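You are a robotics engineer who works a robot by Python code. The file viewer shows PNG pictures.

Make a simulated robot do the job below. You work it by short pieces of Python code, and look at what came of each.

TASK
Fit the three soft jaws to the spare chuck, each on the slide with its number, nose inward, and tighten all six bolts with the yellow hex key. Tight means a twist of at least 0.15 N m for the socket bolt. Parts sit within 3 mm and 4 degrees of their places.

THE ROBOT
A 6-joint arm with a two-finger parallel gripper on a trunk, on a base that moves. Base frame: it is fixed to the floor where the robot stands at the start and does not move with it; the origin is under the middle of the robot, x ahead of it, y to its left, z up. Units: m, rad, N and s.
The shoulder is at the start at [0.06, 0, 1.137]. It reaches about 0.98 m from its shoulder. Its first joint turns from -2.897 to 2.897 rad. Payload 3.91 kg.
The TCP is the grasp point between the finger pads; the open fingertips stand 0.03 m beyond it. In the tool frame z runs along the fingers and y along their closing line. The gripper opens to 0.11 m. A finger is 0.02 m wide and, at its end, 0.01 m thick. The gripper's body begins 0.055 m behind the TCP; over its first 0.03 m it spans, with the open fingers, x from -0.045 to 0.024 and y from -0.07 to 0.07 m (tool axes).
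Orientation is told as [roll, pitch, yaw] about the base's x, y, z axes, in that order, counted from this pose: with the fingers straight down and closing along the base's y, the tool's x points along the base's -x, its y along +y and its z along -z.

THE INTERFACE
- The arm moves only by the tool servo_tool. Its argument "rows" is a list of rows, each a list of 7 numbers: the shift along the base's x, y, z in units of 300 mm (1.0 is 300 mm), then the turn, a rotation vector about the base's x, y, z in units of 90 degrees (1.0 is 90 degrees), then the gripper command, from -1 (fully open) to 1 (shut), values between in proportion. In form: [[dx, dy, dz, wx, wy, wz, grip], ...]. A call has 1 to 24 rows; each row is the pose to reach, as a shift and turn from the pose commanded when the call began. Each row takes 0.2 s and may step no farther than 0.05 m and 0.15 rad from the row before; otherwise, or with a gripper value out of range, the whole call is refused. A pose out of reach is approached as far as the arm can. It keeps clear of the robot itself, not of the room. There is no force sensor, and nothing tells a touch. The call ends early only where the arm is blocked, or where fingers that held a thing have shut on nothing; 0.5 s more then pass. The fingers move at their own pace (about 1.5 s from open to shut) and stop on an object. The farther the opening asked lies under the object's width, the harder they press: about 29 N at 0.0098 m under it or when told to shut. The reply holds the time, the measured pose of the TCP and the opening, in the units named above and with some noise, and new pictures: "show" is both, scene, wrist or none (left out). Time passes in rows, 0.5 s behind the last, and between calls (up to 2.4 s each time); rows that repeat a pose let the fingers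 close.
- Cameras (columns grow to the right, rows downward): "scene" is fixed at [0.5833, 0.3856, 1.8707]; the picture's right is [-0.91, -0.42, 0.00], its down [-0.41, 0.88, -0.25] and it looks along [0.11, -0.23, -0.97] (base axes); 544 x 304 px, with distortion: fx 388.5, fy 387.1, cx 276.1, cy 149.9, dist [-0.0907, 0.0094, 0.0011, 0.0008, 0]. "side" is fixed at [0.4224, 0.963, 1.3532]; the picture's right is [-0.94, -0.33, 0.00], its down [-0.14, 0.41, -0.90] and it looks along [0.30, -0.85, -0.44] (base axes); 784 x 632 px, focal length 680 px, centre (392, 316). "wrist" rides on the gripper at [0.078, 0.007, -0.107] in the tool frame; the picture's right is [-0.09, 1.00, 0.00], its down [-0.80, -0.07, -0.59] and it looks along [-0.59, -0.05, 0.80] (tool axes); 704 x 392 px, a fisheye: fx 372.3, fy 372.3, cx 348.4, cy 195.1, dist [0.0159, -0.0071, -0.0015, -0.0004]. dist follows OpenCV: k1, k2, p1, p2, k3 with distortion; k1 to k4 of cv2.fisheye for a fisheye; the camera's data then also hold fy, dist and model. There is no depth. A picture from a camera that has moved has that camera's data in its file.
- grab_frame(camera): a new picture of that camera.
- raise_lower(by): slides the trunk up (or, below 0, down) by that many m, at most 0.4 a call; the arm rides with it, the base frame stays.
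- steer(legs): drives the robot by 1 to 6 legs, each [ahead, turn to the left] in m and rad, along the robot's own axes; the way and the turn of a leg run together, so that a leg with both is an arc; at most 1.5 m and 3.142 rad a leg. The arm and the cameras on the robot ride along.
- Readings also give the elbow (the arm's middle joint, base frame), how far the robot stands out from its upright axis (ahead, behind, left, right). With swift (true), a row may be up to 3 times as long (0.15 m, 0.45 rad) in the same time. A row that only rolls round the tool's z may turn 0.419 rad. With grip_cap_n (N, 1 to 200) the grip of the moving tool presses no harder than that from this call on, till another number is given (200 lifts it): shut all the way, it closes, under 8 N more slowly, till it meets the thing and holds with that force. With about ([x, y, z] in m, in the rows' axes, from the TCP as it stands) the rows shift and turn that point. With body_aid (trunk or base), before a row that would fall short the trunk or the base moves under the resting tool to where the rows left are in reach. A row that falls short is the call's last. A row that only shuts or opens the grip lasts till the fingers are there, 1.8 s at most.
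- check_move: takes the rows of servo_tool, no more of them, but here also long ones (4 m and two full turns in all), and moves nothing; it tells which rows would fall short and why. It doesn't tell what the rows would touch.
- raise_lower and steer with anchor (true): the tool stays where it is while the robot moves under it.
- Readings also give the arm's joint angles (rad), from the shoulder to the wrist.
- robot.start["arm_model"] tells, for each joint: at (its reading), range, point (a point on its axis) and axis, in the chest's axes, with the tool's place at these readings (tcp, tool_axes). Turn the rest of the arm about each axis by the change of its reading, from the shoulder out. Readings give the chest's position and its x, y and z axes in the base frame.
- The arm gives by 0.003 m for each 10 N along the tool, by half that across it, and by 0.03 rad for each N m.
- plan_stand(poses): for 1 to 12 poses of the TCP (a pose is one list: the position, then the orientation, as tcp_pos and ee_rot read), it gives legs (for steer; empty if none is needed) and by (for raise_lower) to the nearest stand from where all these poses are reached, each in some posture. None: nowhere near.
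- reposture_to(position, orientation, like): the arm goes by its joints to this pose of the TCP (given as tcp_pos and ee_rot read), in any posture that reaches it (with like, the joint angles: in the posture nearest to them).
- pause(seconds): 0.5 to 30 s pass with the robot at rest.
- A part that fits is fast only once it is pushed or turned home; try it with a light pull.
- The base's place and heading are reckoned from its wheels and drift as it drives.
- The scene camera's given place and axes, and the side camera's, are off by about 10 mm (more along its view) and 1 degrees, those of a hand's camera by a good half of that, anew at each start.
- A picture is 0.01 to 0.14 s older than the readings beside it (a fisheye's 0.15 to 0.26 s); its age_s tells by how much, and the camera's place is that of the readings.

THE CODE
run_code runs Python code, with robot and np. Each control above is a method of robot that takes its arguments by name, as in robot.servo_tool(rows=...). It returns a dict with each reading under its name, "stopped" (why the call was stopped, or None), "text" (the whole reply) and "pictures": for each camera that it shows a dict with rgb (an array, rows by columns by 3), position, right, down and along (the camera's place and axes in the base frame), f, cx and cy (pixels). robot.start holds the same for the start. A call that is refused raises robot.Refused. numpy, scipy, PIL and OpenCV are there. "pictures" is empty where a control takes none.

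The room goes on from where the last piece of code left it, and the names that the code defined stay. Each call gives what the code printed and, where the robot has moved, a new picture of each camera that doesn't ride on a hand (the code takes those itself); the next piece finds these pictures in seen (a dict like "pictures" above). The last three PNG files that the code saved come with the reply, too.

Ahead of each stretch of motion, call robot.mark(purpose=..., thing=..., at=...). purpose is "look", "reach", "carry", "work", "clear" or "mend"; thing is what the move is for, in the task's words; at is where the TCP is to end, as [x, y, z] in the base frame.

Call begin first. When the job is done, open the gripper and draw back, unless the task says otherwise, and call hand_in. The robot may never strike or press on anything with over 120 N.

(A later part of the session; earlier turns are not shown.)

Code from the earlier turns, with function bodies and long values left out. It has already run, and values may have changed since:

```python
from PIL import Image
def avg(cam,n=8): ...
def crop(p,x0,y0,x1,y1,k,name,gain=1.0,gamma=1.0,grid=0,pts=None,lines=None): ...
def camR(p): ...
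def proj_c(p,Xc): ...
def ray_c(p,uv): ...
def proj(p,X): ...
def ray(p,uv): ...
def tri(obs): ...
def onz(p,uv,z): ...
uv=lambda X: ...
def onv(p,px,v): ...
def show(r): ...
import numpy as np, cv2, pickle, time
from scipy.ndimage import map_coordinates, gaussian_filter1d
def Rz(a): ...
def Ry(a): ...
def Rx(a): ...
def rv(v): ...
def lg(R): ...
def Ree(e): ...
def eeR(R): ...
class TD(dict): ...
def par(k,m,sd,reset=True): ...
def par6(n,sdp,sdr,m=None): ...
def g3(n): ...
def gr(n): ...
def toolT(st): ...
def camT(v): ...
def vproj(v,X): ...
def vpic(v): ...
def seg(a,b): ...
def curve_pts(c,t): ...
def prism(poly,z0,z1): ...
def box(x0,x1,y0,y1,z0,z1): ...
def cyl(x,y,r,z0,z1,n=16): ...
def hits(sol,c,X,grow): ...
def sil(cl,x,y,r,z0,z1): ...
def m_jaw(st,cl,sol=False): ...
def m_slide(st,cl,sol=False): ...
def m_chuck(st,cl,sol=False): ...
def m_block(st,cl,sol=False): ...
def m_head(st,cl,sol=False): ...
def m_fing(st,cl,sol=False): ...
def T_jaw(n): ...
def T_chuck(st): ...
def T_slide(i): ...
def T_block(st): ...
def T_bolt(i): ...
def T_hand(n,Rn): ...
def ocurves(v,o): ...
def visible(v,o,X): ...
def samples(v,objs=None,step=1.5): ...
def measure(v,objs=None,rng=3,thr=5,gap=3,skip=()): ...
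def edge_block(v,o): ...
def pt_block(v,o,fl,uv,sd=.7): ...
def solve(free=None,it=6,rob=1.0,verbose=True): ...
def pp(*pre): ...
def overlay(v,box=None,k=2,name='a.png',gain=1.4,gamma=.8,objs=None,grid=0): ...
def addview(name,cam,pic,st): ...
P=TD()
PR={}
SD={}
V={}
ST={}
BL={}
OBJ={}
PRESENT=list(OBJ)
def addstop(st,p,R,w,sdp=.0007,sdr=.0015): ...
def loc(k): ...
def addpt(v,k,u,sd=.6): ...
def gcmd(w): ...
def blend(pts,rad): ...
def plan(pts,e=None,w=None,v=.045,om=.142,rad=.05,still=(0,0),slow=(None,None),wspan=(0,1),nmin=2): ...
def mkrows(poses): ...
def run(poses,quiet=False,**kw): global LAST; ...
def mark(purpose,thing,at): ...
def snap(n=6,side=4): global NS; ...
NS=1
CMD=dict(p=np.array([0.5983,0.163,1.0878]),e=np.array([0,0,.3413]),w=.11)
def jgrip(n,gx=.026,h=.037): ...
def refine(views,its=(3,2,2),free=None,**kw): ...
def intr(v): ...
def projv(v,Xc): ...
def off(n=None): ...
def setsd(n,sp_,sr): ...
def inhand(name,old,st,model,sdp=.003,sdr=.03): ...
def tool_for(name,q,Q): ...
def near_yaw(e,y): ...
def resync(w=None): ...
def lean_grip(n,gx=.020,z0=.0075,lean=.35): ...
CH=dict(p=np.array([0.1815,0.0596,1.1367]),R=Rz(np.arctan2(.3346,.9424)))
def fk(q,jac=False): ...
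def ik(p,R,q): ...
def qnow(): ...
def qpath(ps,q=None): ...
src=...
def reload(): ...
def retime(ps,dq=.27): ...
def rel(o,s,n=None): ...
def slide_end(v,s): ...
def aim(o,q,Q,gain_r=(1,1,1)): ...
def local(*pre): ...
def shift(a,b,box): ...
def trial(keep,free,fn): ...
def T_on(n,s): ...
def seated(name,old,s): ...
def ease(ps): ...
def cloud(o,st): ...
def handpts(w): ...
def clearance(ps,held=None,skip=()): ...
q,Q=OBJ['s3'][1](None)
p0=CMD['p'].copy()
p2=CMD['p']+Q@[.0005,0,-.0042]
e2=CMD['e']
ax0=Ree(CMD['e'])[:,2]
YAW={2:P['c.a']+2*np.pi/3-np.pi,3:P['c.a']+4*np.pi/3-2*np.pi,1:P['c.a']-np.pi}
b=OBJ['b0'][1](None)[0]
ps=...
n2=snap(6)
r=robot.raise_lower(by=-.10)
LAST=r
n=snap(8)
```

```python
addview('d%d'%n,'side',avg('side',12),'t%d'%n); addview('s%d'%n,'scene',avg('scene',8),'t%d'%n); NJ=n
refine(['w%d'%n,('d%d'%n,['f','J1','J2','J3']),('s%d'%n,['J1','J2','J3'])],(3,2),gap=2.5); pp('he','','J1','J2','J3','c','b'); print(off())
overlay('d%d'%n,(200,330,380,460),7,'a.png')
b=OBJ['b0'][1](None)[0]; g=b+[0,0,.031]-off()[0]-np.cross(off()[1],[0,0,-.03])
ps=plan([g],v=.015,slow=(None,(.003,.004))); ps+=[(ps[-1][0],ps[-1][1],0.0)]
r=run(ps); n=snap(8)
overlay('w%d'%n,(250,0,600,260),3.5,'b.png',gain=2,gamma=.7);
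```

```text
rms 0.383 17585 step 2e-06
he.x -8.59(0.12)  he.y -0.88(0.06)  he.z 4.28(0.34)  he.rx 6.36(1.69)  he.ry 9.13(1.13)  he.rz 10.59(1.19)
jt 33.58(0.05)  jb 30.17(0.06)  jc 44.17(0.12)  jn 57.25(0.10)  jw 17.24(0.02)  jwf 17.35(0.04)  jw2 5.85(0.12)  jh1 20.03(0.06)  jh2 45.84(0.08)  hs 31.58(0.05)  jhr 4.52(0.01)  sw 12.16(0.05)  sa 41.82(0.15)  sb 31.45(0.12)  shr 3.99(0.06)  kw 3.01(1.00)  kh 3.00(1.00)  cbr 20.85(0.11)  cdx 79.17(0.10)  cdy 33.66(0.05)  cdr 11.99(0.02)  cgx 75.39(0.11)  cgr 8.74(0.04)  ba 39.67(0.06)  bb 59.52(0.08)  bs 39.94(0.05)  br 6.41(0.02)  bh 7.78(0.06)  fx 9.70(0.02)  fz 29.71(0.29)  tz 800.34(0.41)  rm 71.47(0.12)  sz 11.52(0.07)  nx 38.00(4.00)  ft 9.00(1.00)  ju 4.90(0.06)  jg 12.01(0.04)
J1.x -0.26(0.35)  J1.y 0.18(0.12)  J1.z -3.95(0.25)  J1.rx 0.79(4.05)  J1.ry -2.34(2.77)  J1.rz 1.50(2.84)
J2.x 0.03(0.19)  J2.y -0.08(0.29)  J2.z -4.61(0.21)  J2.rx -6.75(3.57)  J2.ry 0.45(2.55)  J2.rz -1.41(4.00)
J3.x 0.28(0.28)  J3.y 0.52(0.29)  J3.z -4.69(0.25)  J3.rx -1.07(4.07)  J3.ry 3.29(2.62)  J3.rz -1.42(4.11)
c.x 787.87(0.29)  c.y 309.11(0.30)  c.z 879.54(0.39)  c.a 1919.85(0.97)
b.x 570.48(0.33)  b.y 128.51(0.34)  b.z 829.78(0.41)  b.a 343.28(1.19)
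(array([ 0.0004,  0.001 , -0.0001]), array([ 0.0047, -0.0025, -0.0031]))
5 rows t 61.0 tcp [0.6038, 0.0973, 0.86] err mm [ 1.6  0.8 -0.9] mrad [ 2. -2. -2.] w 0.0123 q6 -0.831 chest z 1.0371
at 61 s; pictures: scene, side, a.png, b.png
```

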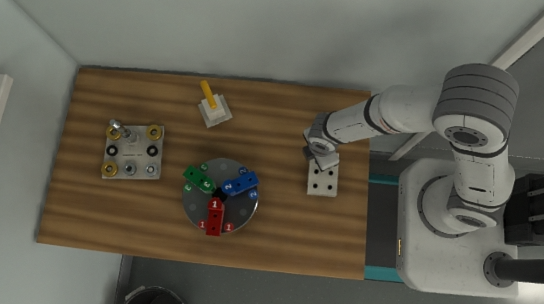

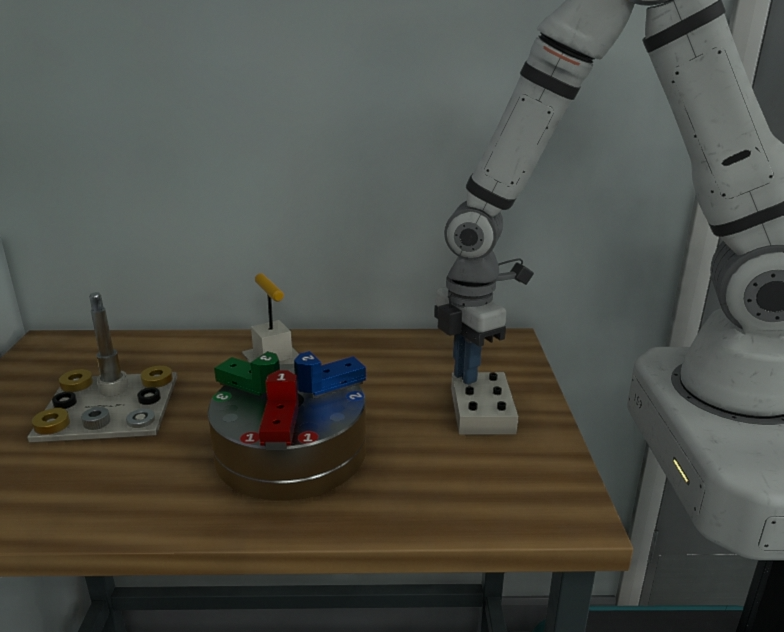

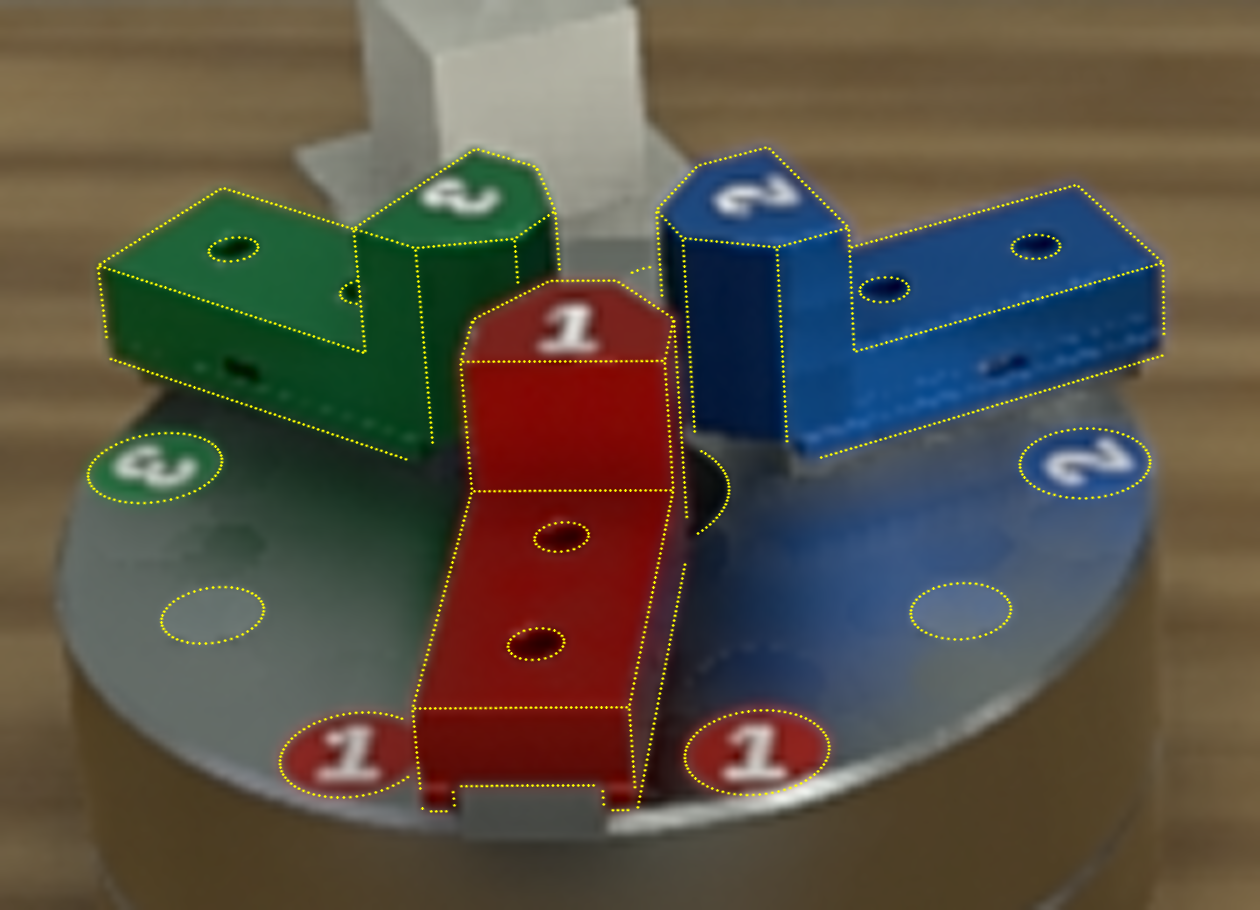

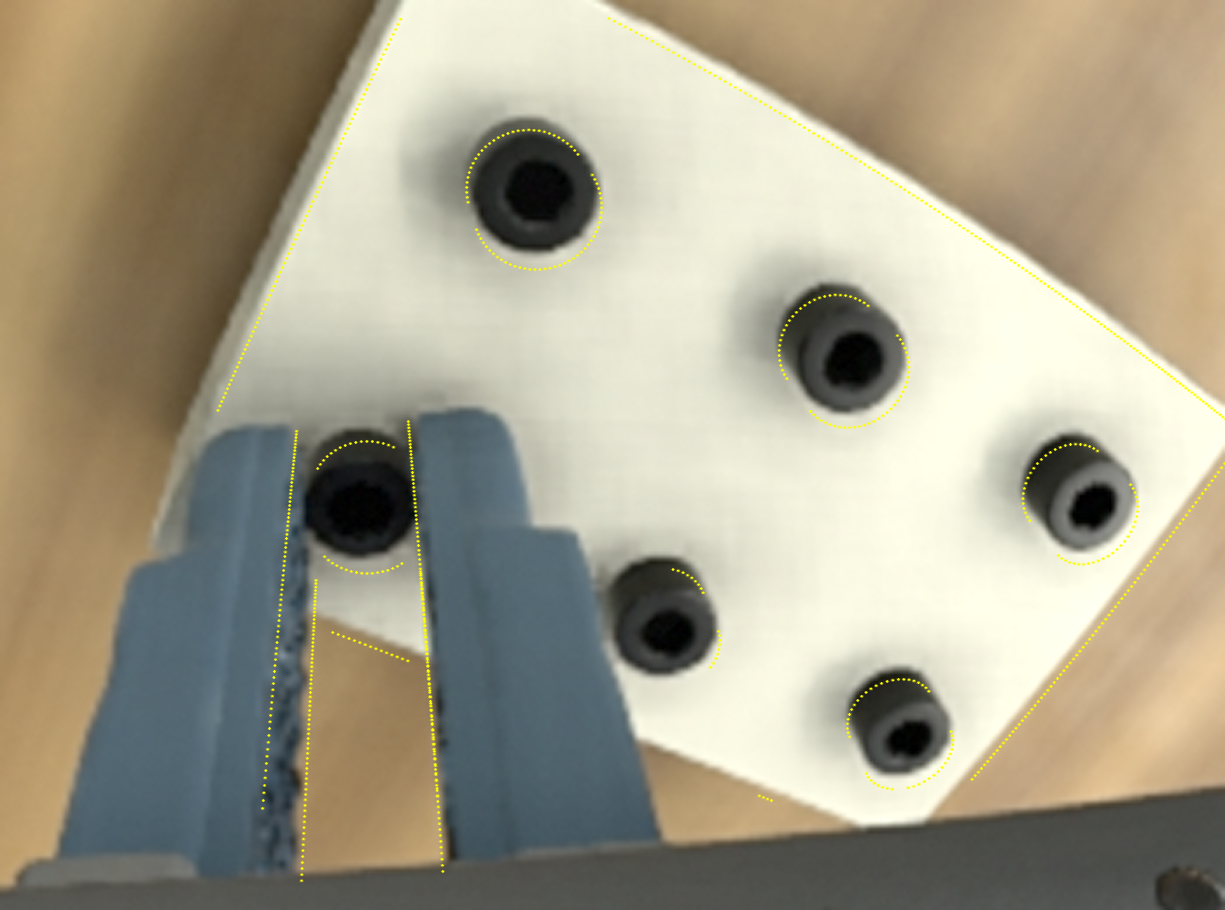

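```python
refine(['w%d'%n,('d%d'%n,['f'])],(6,3,2),free=local('t%d'%n),gap=2.5,skip=['b0']); print(off())
src+=r'''
def m_bolt(st,cl,sol=False):
    r,h,rs,L=P['br'],P['bh'],P['brs'],P['bl']
    if sol: return [cyl(0,0,r,0,h),cyl(0,0,rs,-L,0)]
    C={'top':('c',(0,0,h),r),'bot':('c',(0,0,0),r),'tip':('c',(0,0,-L),rs)}
    C['s0'],C['s1']=sil(cl,0,0,rs,-L+.001,-.001)
    if np.linalg.norm(cl)>.4: C['h0'],C['h1']=sil(cl,0,0,r,0,h)
    return C
'''
src=src.replace("if k=='bot':","if k in('bot','tip'):"); reload(); par('brs',.004,.0005); par('bl',.022,.005)
inhand('k0','b0','t%d'%n,m_bolt,.001,.02); pp('k0')
def hole(j,i):
    q,Q=OBJ['J%d'%j][1](None); return q+Q@[P['hs']/2*(1 if i=='i' else -1),0,P['jh1']]
h=hole(2,'i'); e=np.array([0,0,YAW[2]]); tp=h+[0,0,.034]-Ree(e)@g3('k0'); print(h,tp)
ps=ease(retime(plan([np.r_[CMD['p'][:2],.985],np.r_[tp[:2],.985],tp],e,slow=((.025,.012),(.003,.006)),v=.035,rad=.055)))
mark('carry','bolt',tp-[0,0,.03])
r=run(ps); n=snap(8,8)
overlay('w%d'%n,(150,0,560,260),3,'a.png',gain=2,gamma=.7);overlay('d%d'%n,(285,300,375,395),9,'b.png',grid=10);
```

```text
rms 0.332 759 step 4e-06
(array([0.0017, 0.0012, 0.0007]), array([ 0.005 , -0.0016, -0.003 ]))
k0.x 0.97(0.00)  k0.y 0.81(0.00)  k0.z 31.81(0.00)  k0.rx 0.00(0.00)  k0.ry 0.00(0.00)  k0.rz 0.00(0.00)
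[0.7521 0.2665 0.9065] [0.7533 0.2667 0.9723]
14 rows t 64.1 tcp [0.7543, 0.2692, 0.9709] err mm [ 1.   2.5 -1.4] mrad [ 0.  0. -4.] w 0.0123 q6 -0.52 chest z 1.0371
at 64 s; pictures: scene, side, a.png, b.png
```

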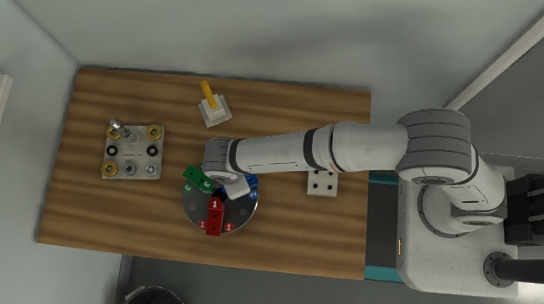

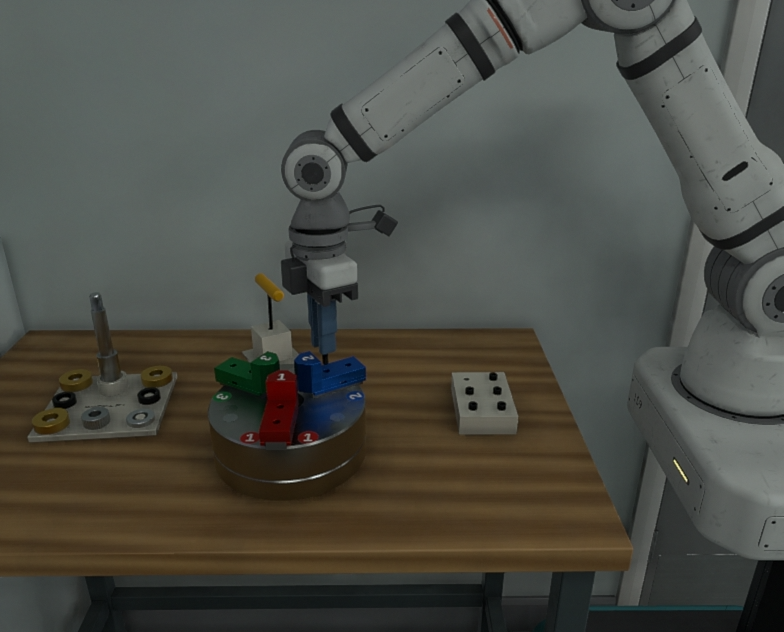

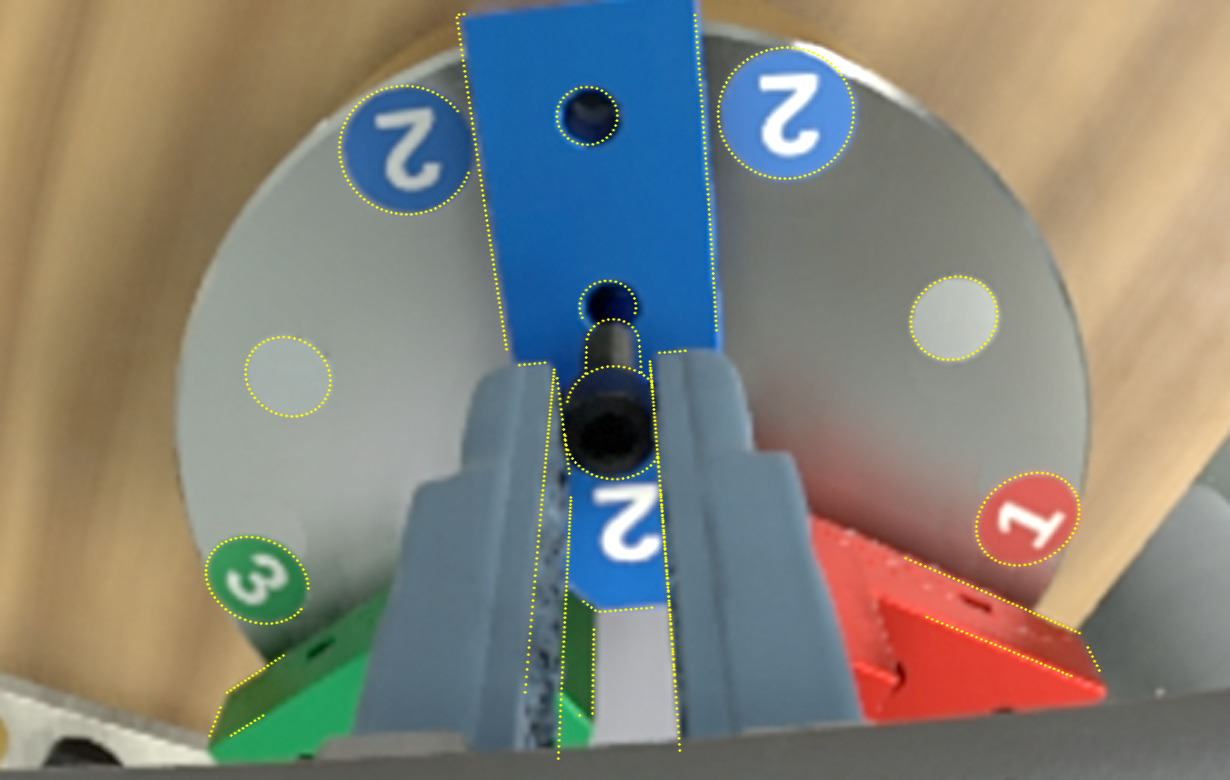

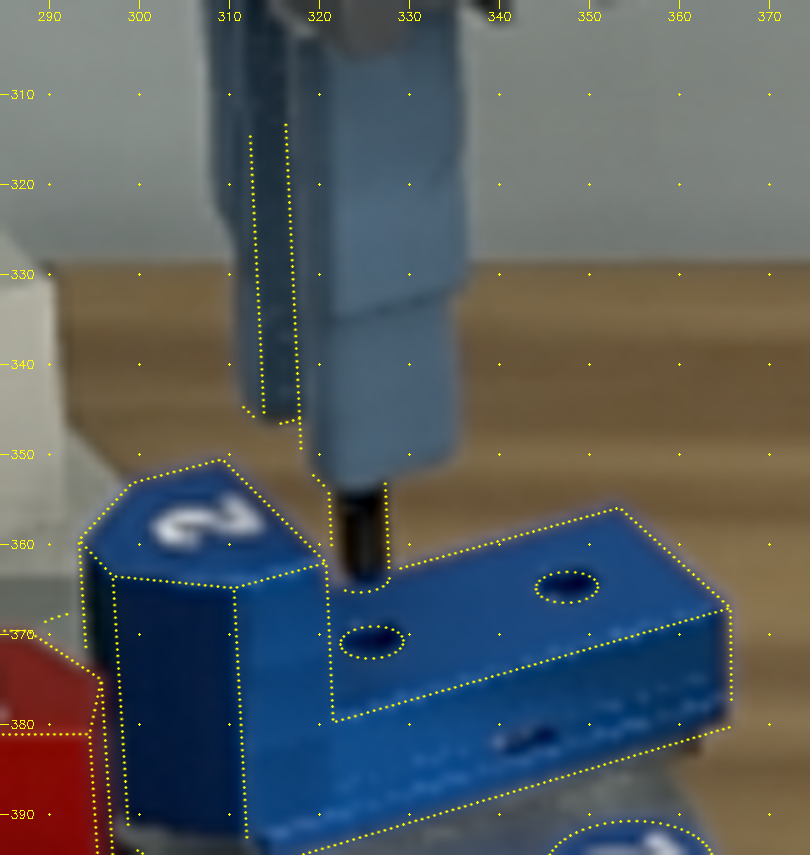

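```python
PR['k0.y']=(0,.0003); PR['k0.z']=(PR['k0.z'][0],.0004);PR['k0.rx']=(0,.008);PR['k0.ry']=(0,.012)
refine(['w%d'%n,('d%d'%n,['f','k0'])],(3,2),free=local('t%d'%n,'k0','bl','brs'),gap=2.5)
refine(['w%d'%n,('d%d'%n,['f','k0'])],(2,),gap=2.5)
pp('k0','J2'); print(P['bl'],P['brs'],SD['bl'],off())
def tiprel(o,h,n=None):
    st='t%d'%(n or NS); a,A=OBJ[o][1](st); Y=Rz(ST[st]['cmd']['e'][2]); return ((a+A@[0,0,-P['bl']]-h)@Y*1e3).round(2),((a-h)@Y*1e3).round(2)
print(tiprel('k0',hole(2,'i')))
a=overlay('w%d'%n,(310,70,400,170),7,None,gain=2.5,gamma=.6);b=crop(V['w%d'%n]['pic'],310,70,400,170,7,None,2.5,.6); Image.fromarray(np.hstack([a,b])).save('a.png')
crop(V['w%d'%n]['pic'],325,15,370,60,14,'b.png',3,.55);
```

```text
rms 0.4 878 step 1.8e-05
rms 0.381 19219 step 9e-06
k0.x 1.35(0.19)  k0.y 0.00(0.06)  k0.z 31.53(0.33)  k0.rx 3.37(4.42)  k0.ry 6.95(10.25)  k0.rz -0.10(20.00)
J2.x 0.06(0.12)  J2.y 0.15(0.11)  J2.z -4.50(0.12)  J2.rx -5.03(3.40)  J2.ry 0.13(2.28)  J2.rz 2.22(1.90)
0.020535163723573734 0.003734959312995833 0.0006856962695388857 (array([ 0.0005,  0.0012, -0.0002]), array([-0.0002, -0.0027, -0.0025]))
(array([ 0.66, -0.92, 13.63]), array([ 0.87, -0.76, 34.16]))
at 64 s; pictures: a.png, b.png
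```

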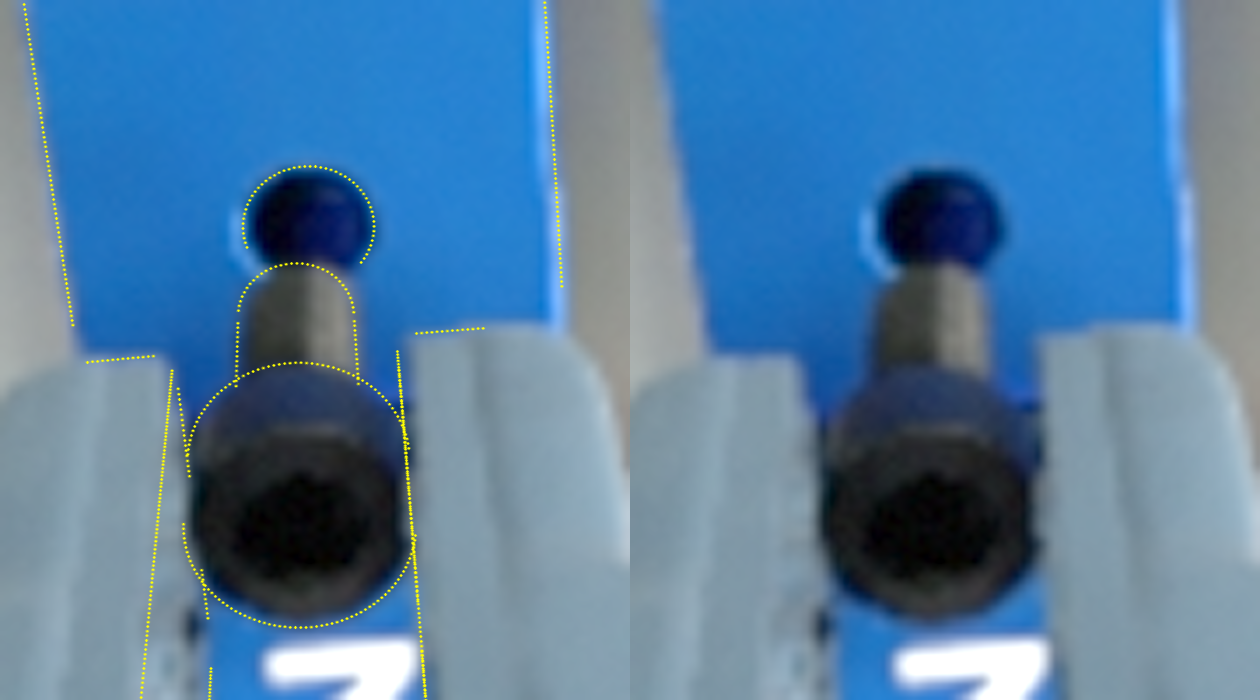

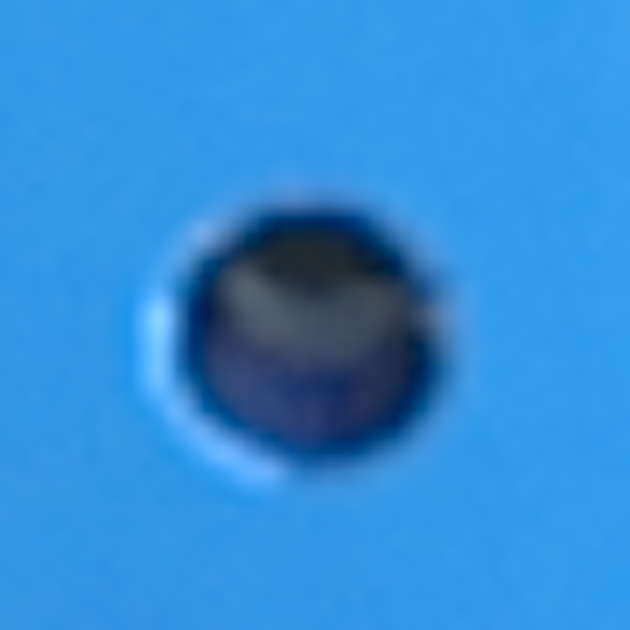

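```python
def down(p1,zs,e=None,w=None):
    return [(np.array(p1)+[0,0,z],CMD['e'] if e is None else e,CMD['w'] if w is None else w) for z in zs]
Y=Rz(CMD['e'][2]); p1=CMD['p']+Y@[-.0006,.0008,-.0165]
r=run(down(p1,(.010,.005,.002,.0002,0))); n=snap(6)
refine(['w%d'%n],(4,2),free=local('t%d'%n),gap=2.5,skip=['k0']); print(tiprel('k0',hole(2,'i')),off())
a=overlay('w%d'%n,(310,70,400,170),7,None,gain=2.5,gamma=.6);b=crop(V['w%d'%n]['pic'],310,70,400,170,7,None,2.5,.6); Image.fromarray(np.hstack([a,b])).save('a.png')
```

```text
5 rows t 65.2 tcp [0.7527, 0.2672, 0.9542] err mm [ 0.4  0.4 -1.6] mrad [-2.  1. -4.] w 0.0123 q6 -0.52 chest z 1.0371
rms 0.357 800 step 3e-06
(array([-0.92, -0.59, -2.14]), array([-0.67, -0.44, 18.39])) (array([0.0003, 0.0002, 0.0005]), array([-0.0019, -0.0012, -0.0028]))
at 65 s; pictures: scene, side, a.png
```

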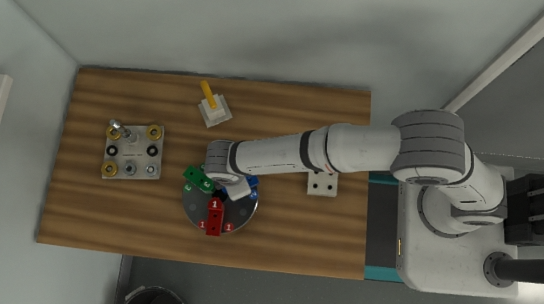

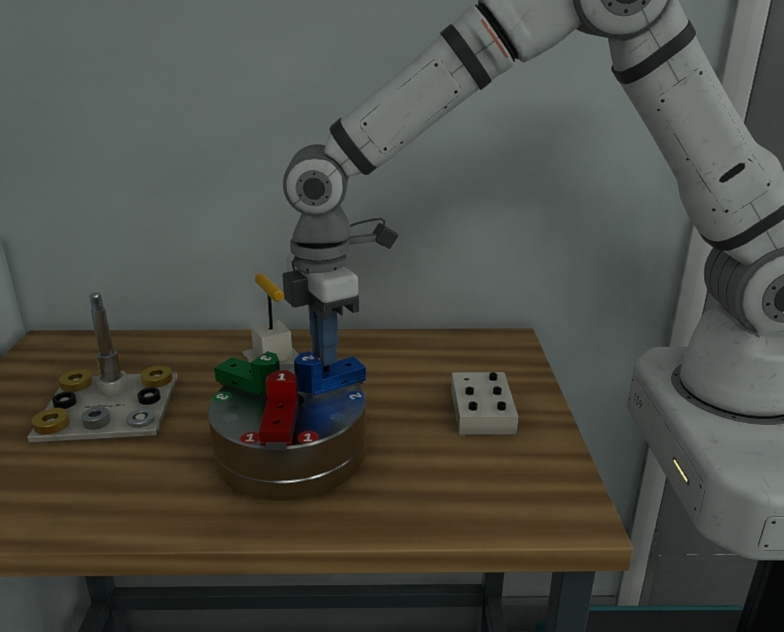

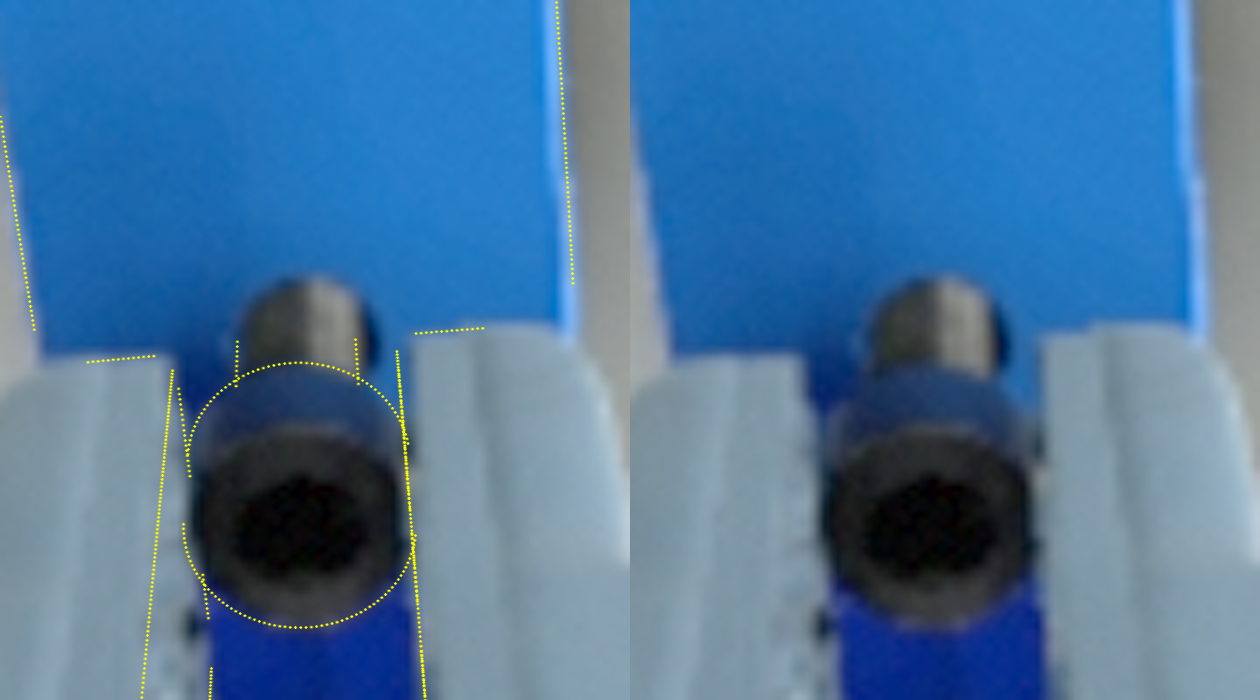

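```python
def forget(n):
    for k in [k for k in BL if k[1] in('w%d'%n,'d%d'%n)]: del BL[k]
forget(n)
p1=CMD['p']+Y@[.0005,.0002,-.0137]
r=run(down(p1,(.009,.005,.002,.0002,0))); n=snap(6)
refine(['w%d'%n],(4,2),free=local('t%d'%n),gap=2.5,skip=['k0']); print(tiprel('k0',hole(2,'i')),off())
a=overlay('w%d'%n,(310,70,400,170),7,None,gain=2.5,gamma=.6);b=crop(V['w%d'%n]['pic'],310,70,400,170,7,None,2.5,.6); Image.fromarray(np.hstack([a,b])).save('a.png')
```

```text
5 rows t 66.3 tcp [0.7529, 0.2679, 0.9427] err mm [0.4 0.6 0.6] mrad [ 2. -6. -4.] w 0.0123 q6 -0.52 chest z 1.0373
rms 0.355 766 step 2e-06
(array([ -0.36,  -0.42, -15.27]), array([-0.15, -0.25,  5.26])) (array([0.0002, 0.0002, 0.0011]), array([-0.0007, -0.0037, -0.0032]))
at 66 s; pictures: scene, side, a.png
```

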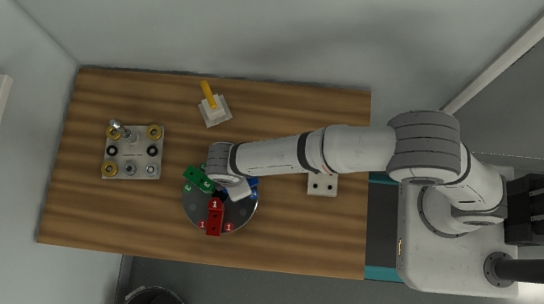

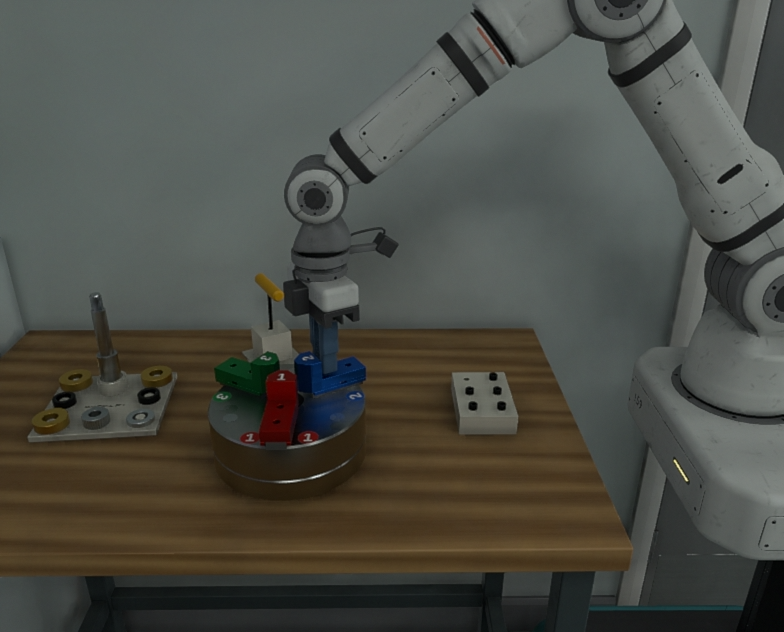

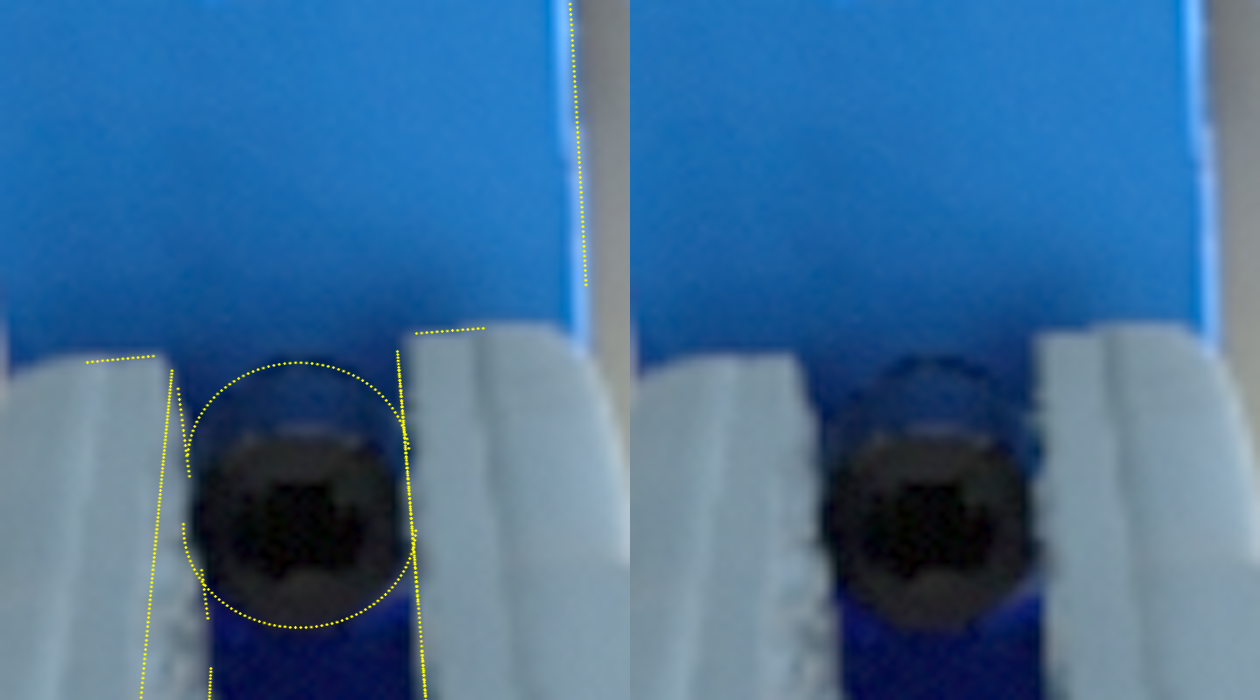

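```python
forget(n)
def T_set(name,j,i):
    def f(st):
        q,Q=OBJ['s%d'%j][1](st); return q+Q@(np.array([P['hs']/2*(1 if i=='i' else -1),0,P['jh1']+P['J%d.z'%j]])+g3(name)),Q
    return f
def setbolt(old,j,i):
    name='m%d%s'%(j,i); par(name+'.x',0,.0005);par(name+'.y',0,.0005);par(name+'.z',.005,.003); OBJ[name]=(m_bolt,T_set(name,j,i)); PRESENT.remove(old); PRESENT.append(name); return name
def release_to(old,j,i,nb,yaw):
    b=OBJ[nb][1](None)[0]; CMD['w']=.026
    ps=[(CMD['p'],CMD['e'],.026)]+ease(retime(plan([np.r_[CMD['p'][:2],.995],np.r_[b[:2],.975],b+[0,0,.045]],[0,0,yaw],still=(.03,.02),v=.045,slow=((.008,.012),(.003,.008)),rad=.06)))
    print(len(ps),clearance(ps,skip=[old]))
    mark('clear','bolt',ps[3][0]); run(ps[:4]); name=setbolt(old,j,i); n1=snap(8)
    mark('reach','bolt',b+[0,0,.031]); run(ps[4:]); n=snap(8,8)
    refine(['w%d'%n,('d%d'%n,['f',name])],(5,3,2),free=local('t%d'%n,name),gap=2.5); pp(name); print(off())
    return n1,n
n1,n=release_to('k0',2,'i','b1',YAW[2])
overlay('w%d'%n1,(250,0,460,160),5,'a.png',gain=2,gamma=.7);overlay('d%d'%n,(295,345,375,395),12,'b.png');overlay('w%d'%n,(150,0,600,260),2.5,'c.png');
```

```text
13 ['3J2', '3J2', '18J2', '47J2', '51J2', '69J2', '112J2', '110b1', '89b1', '48b1', '18b1', '8b3', '8b3']
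4 rows t 68.0 tcp [0.72, 0.2352, 0.9898] err mm [-0.5 -0.9 -1.3] mrad [ 3. -6. -4.] w 0.026 q6 -0.559 chest z 1.0371
9 rows t 70.3 tcp [0.5651, 0.0856, 0.8723] err mm [-0.2  1.3 -2.2] mrad [-1. -2. -1.] w 0.026 q6 -0.852 chest z 1.0371
rms 0.364 614 step 5e-06
m2i.x 0.10(0.36)  m2i.y -0.05(0.47)  m2i.z 4.93(0.40)
(array([-0.0001,  0.0017, -0.0008]), array([ 0.0004, -0.0002, -0.0012]))
at 70 s; pictures: scene, side, a.png, b.png, c.png
```

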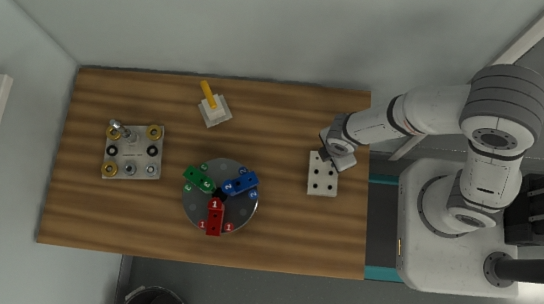

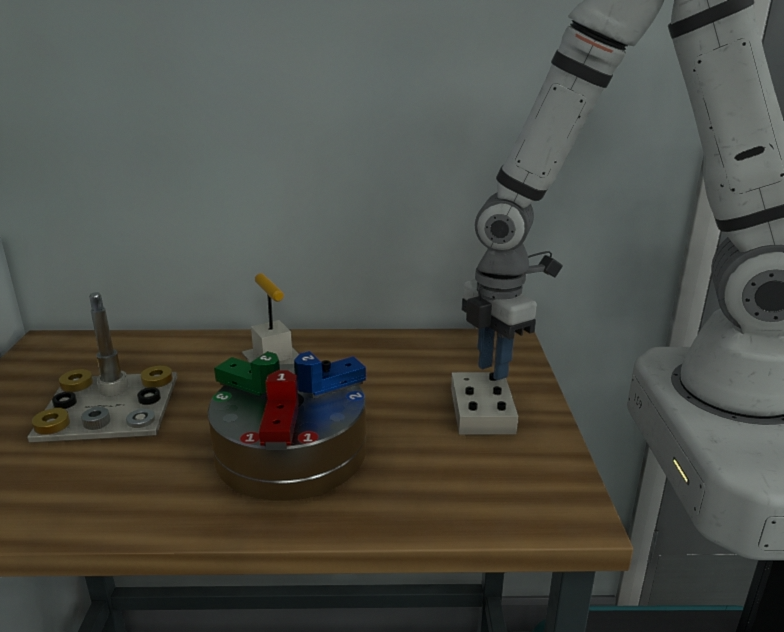

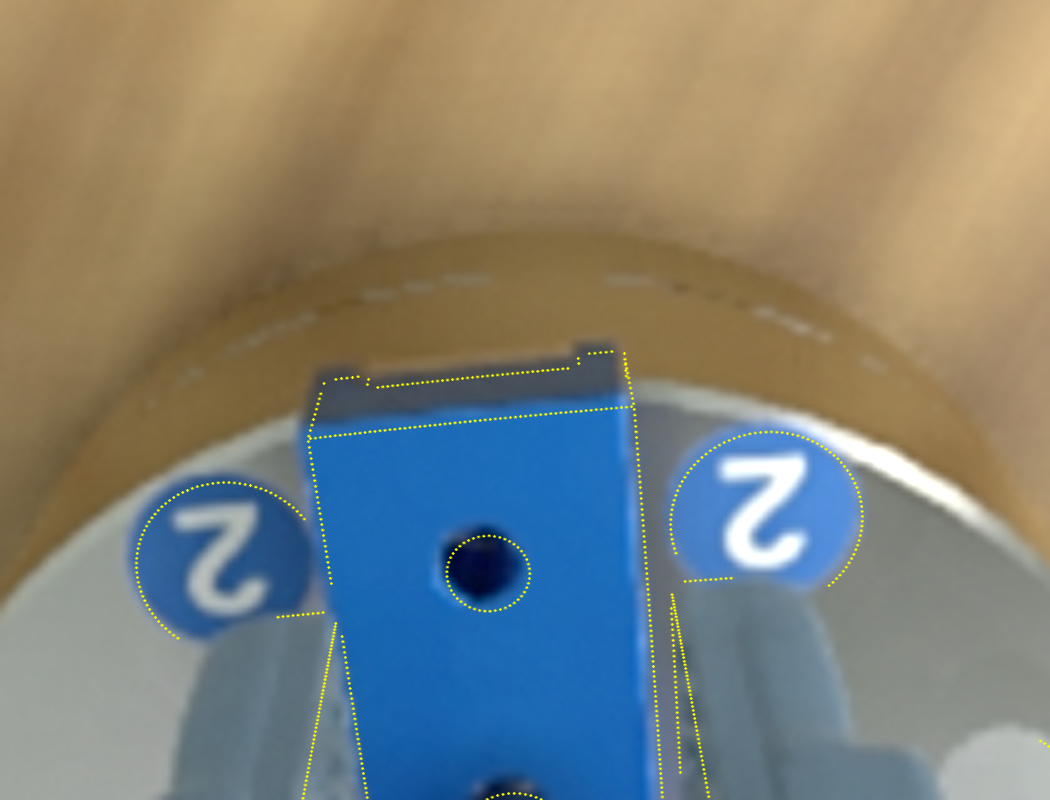

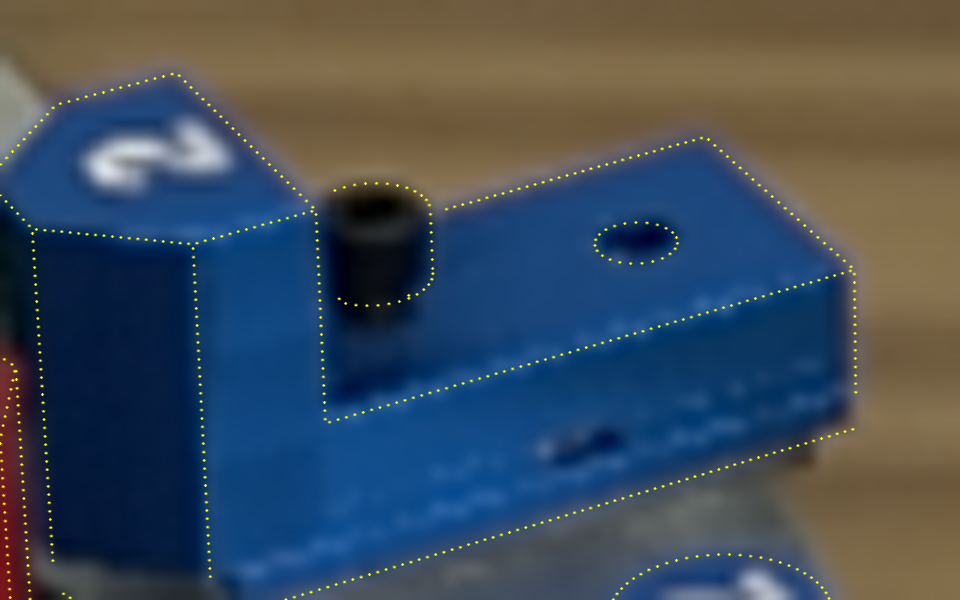

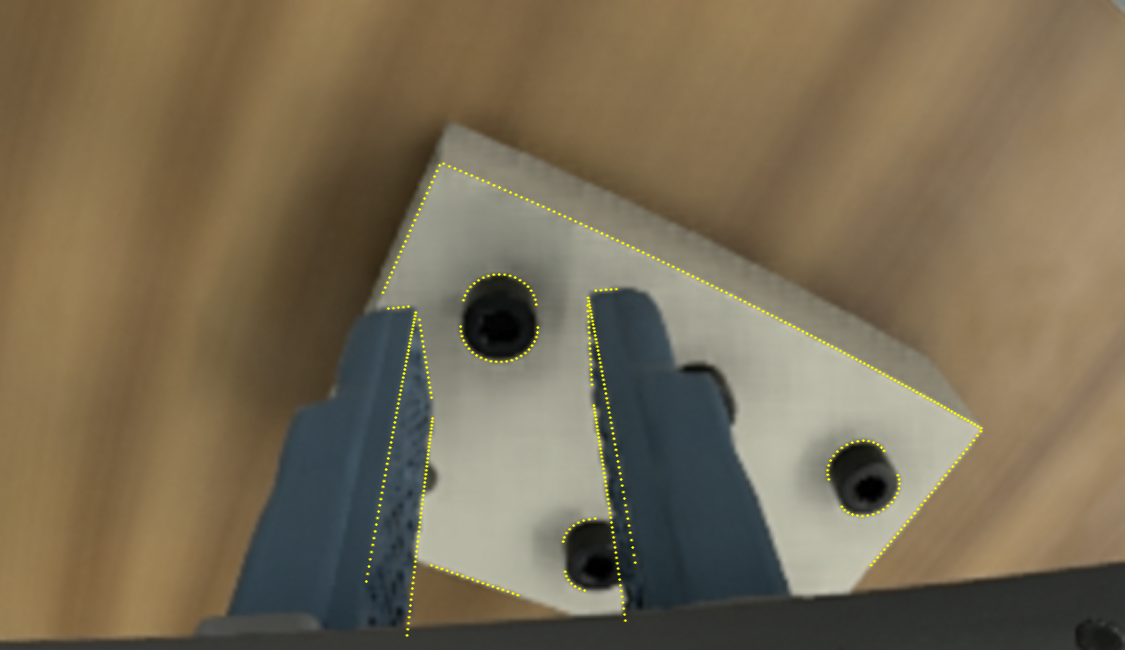

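```python
def rect(v,c,half=.009,N=180,R=np.eye(3)):
    g=np.linspace(-half,half,N); X,Yy=np.meshgrid(g,-g); u=vproj(v,np.c_[X.ravel(),Yy.ravel(),0*X.ravel()]@R.T+c)
    img=V[v]['pic']['rgbf']; x0,y0=np.maximum(u.min(0).astype(int)-5,0); x1,y1=u.max(0).astype(int)+6
    return np.stack([map_coordinates(img[y0:y1,x0:x1,k],[u[:,1]-y0,u[:,0]-x0],order=3,mode='nearest').reshape(N,N) for k in range(3)],-1)
def tone(im,hi=60,gam=.8): return (np.clip(im/hi,0,1)**gam*255).astype(np.uint8)
print([k for k in V if k[0]=='w'][-9:])
rows=[]
for v in('w24','w25','w%d'%n):
    rows.append(np.hstack([tone(rect(v,OBJ['b%d'%i][1](None)[0]+[0,0,P['bh']],N=220),70) for i in range(6)]))
Image.fromarray(np.vstack(rows)).save('a.png')
```

```text
['w23', 'w24', 'w25', 'w26', 'w27', 'w28', 'w29', 'w30', 'w31']
at 70 s; pictures: a.png
```

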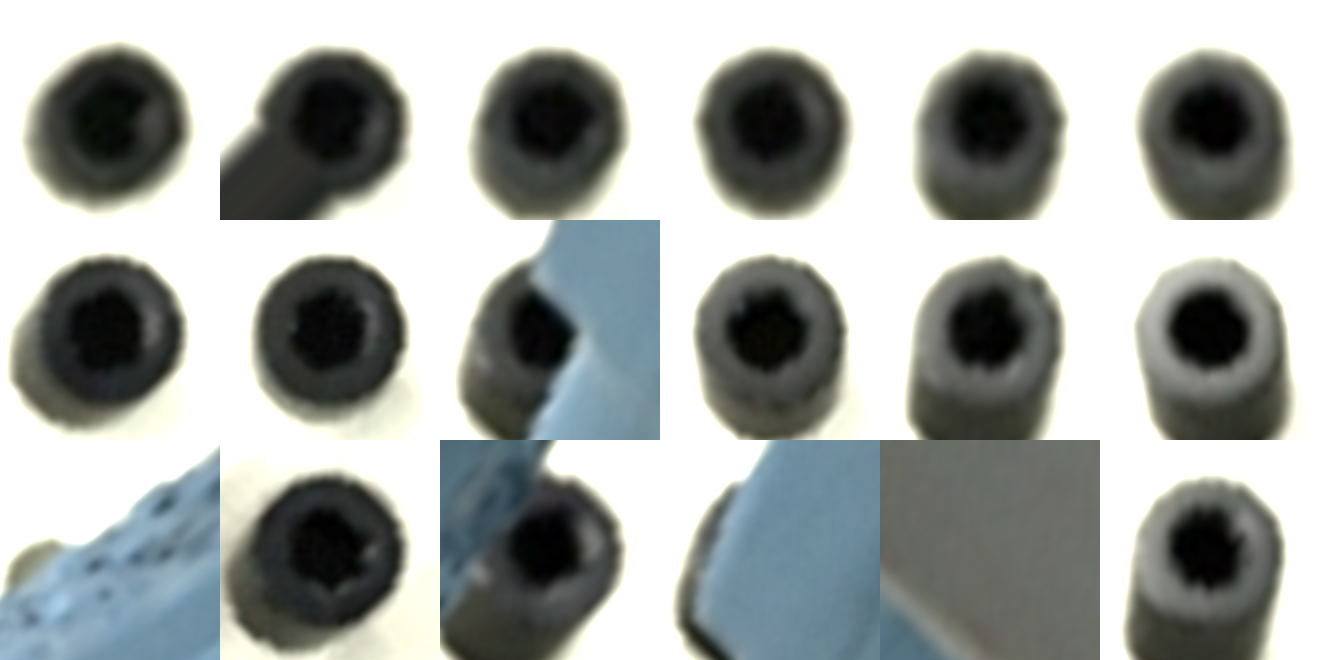

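```python
def pick_bolt(nb):
    b=OBJ[nb][1](None)[0]; g=b+[0,0,.0308]-off()[0]-np.cross(off()[1],[0,0,-.03])-[.0004,0,0]
    ps=plan([g],v=.012,slow=(None,(.002,.004))); ps+=[(ps[-1][0],ps[-1][1],0.0)]
    run(ps); n=snap(8)
    refine(['w%d'%n,('d%d'%n,['f'])],(6,3,2),free=local('t%d'%n),gap=2.5,skip=[nb]); k='k'+nb[1]
    inhand(k,nb,'t%d'%n,m_bolt,.0004,.01); pp(k); PR[k+'.y']=(0,.0003); P[k+'.y']=0
    assert .0115<LAST['grip_width']<.0132
    return k
def bolt_pic(n):
    a=overlay('w%d'%n,(310,70,400,170),6,None,gain=2.5,gamma=.6);b=crop(V['w%d'%n]['pic'],310,70,400,170,6,None,2.5,.6); Image.fromarray(np.hstack([a,b])).save('a.png')
def carry_bolt(k,j,i,o=(.0004,.0008,0)):
    h=hole(j,i); e=CMD['e']; tp=h+[0,0,.0255]-Ree(e)@g3(k)-o
    zt=.985 if j==2 else 1.005
    ps=ease(retime(plan([np.r_[CMD['p'][:2],zt-.01],np.r_[tp[:2],zt],tp],e,slow=((.02,.012),(.003,.006)),v=.04,rad=.055)))
    cl=clearance(ps,k); print(cl)
    mark('carry','bolt',tp-[0,0,.02]); run(ps); n=snap(8,8)
    refine(['w%d'%n,('d%d'%n,['f',k])],(5,3,2),free=local('t%d'%n,k,'J%d'%j),gap=2.5)
    pp(k,'J%d'%j); print(off(),tiprel(k,hole(j,i))); bolt_pic(n); overlay('w%d'%n,(150,0,560,260),2.5,'b.png')
k=pick_bolt('b1'); carry_bolt(k,2,'o')
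```

```text
3 rows t 71.6 tcp [0.5638, 0.0825, 0.8609] err mm [-1.2 -0.1 -0.2] mrad [ 0.  0. -1.] w 0.0122 q6 -0.862 chest z 1.0371
rms 0.368 428 step 5e-06
k1.x -0.33(0.00)  k1.y -0.40(0.00)  k1.z 31.28(0.00)  k1.rx 0.00(0.00)  k1.ry 0.00(0.00)  k1.rz 0.00(0.00)
['-9B', '2B', '27B', '55b2', '82b2', '88b2', '90b2', '63J2', '33J2', '23J2', '12J2', '5J2', '4J2']
13 rows t 74.4 tcp [0.7317, 0.241, 0.9606] err mm [ 0.7 -0.4 -2.6] mrad [ 0.  0. -1.] w 0.0122 q6 -0.553 chest z 1.0371
rms 0.441 1153 step 5e-06
k1.x -0.07(0.18)  k1.y 0.10(0.09)  k1.z 31.17(0.33)  k1.rx 5.18(6.08)  k1.ry 9.34(6.83)  k1.rz 0.04(10.00)
J2.x 0.07(0.06)  J2.y 0.14(0.07)  J2.z -4.57(0.07)  J2.rx -5.03(3.23)  J2.ry -1.73(1.98)  J2.rz 2.29(1.56)
(array([ 0.0005,  0.0017, -0.0005]), array([-0.0017, -0.0023, -0.0014])) (array([0.35, 0.33, 4.72]), array([ 0.51,  0.56, 25.25]))
at 74 s; pictures: scene, side, a.png, b.png
```

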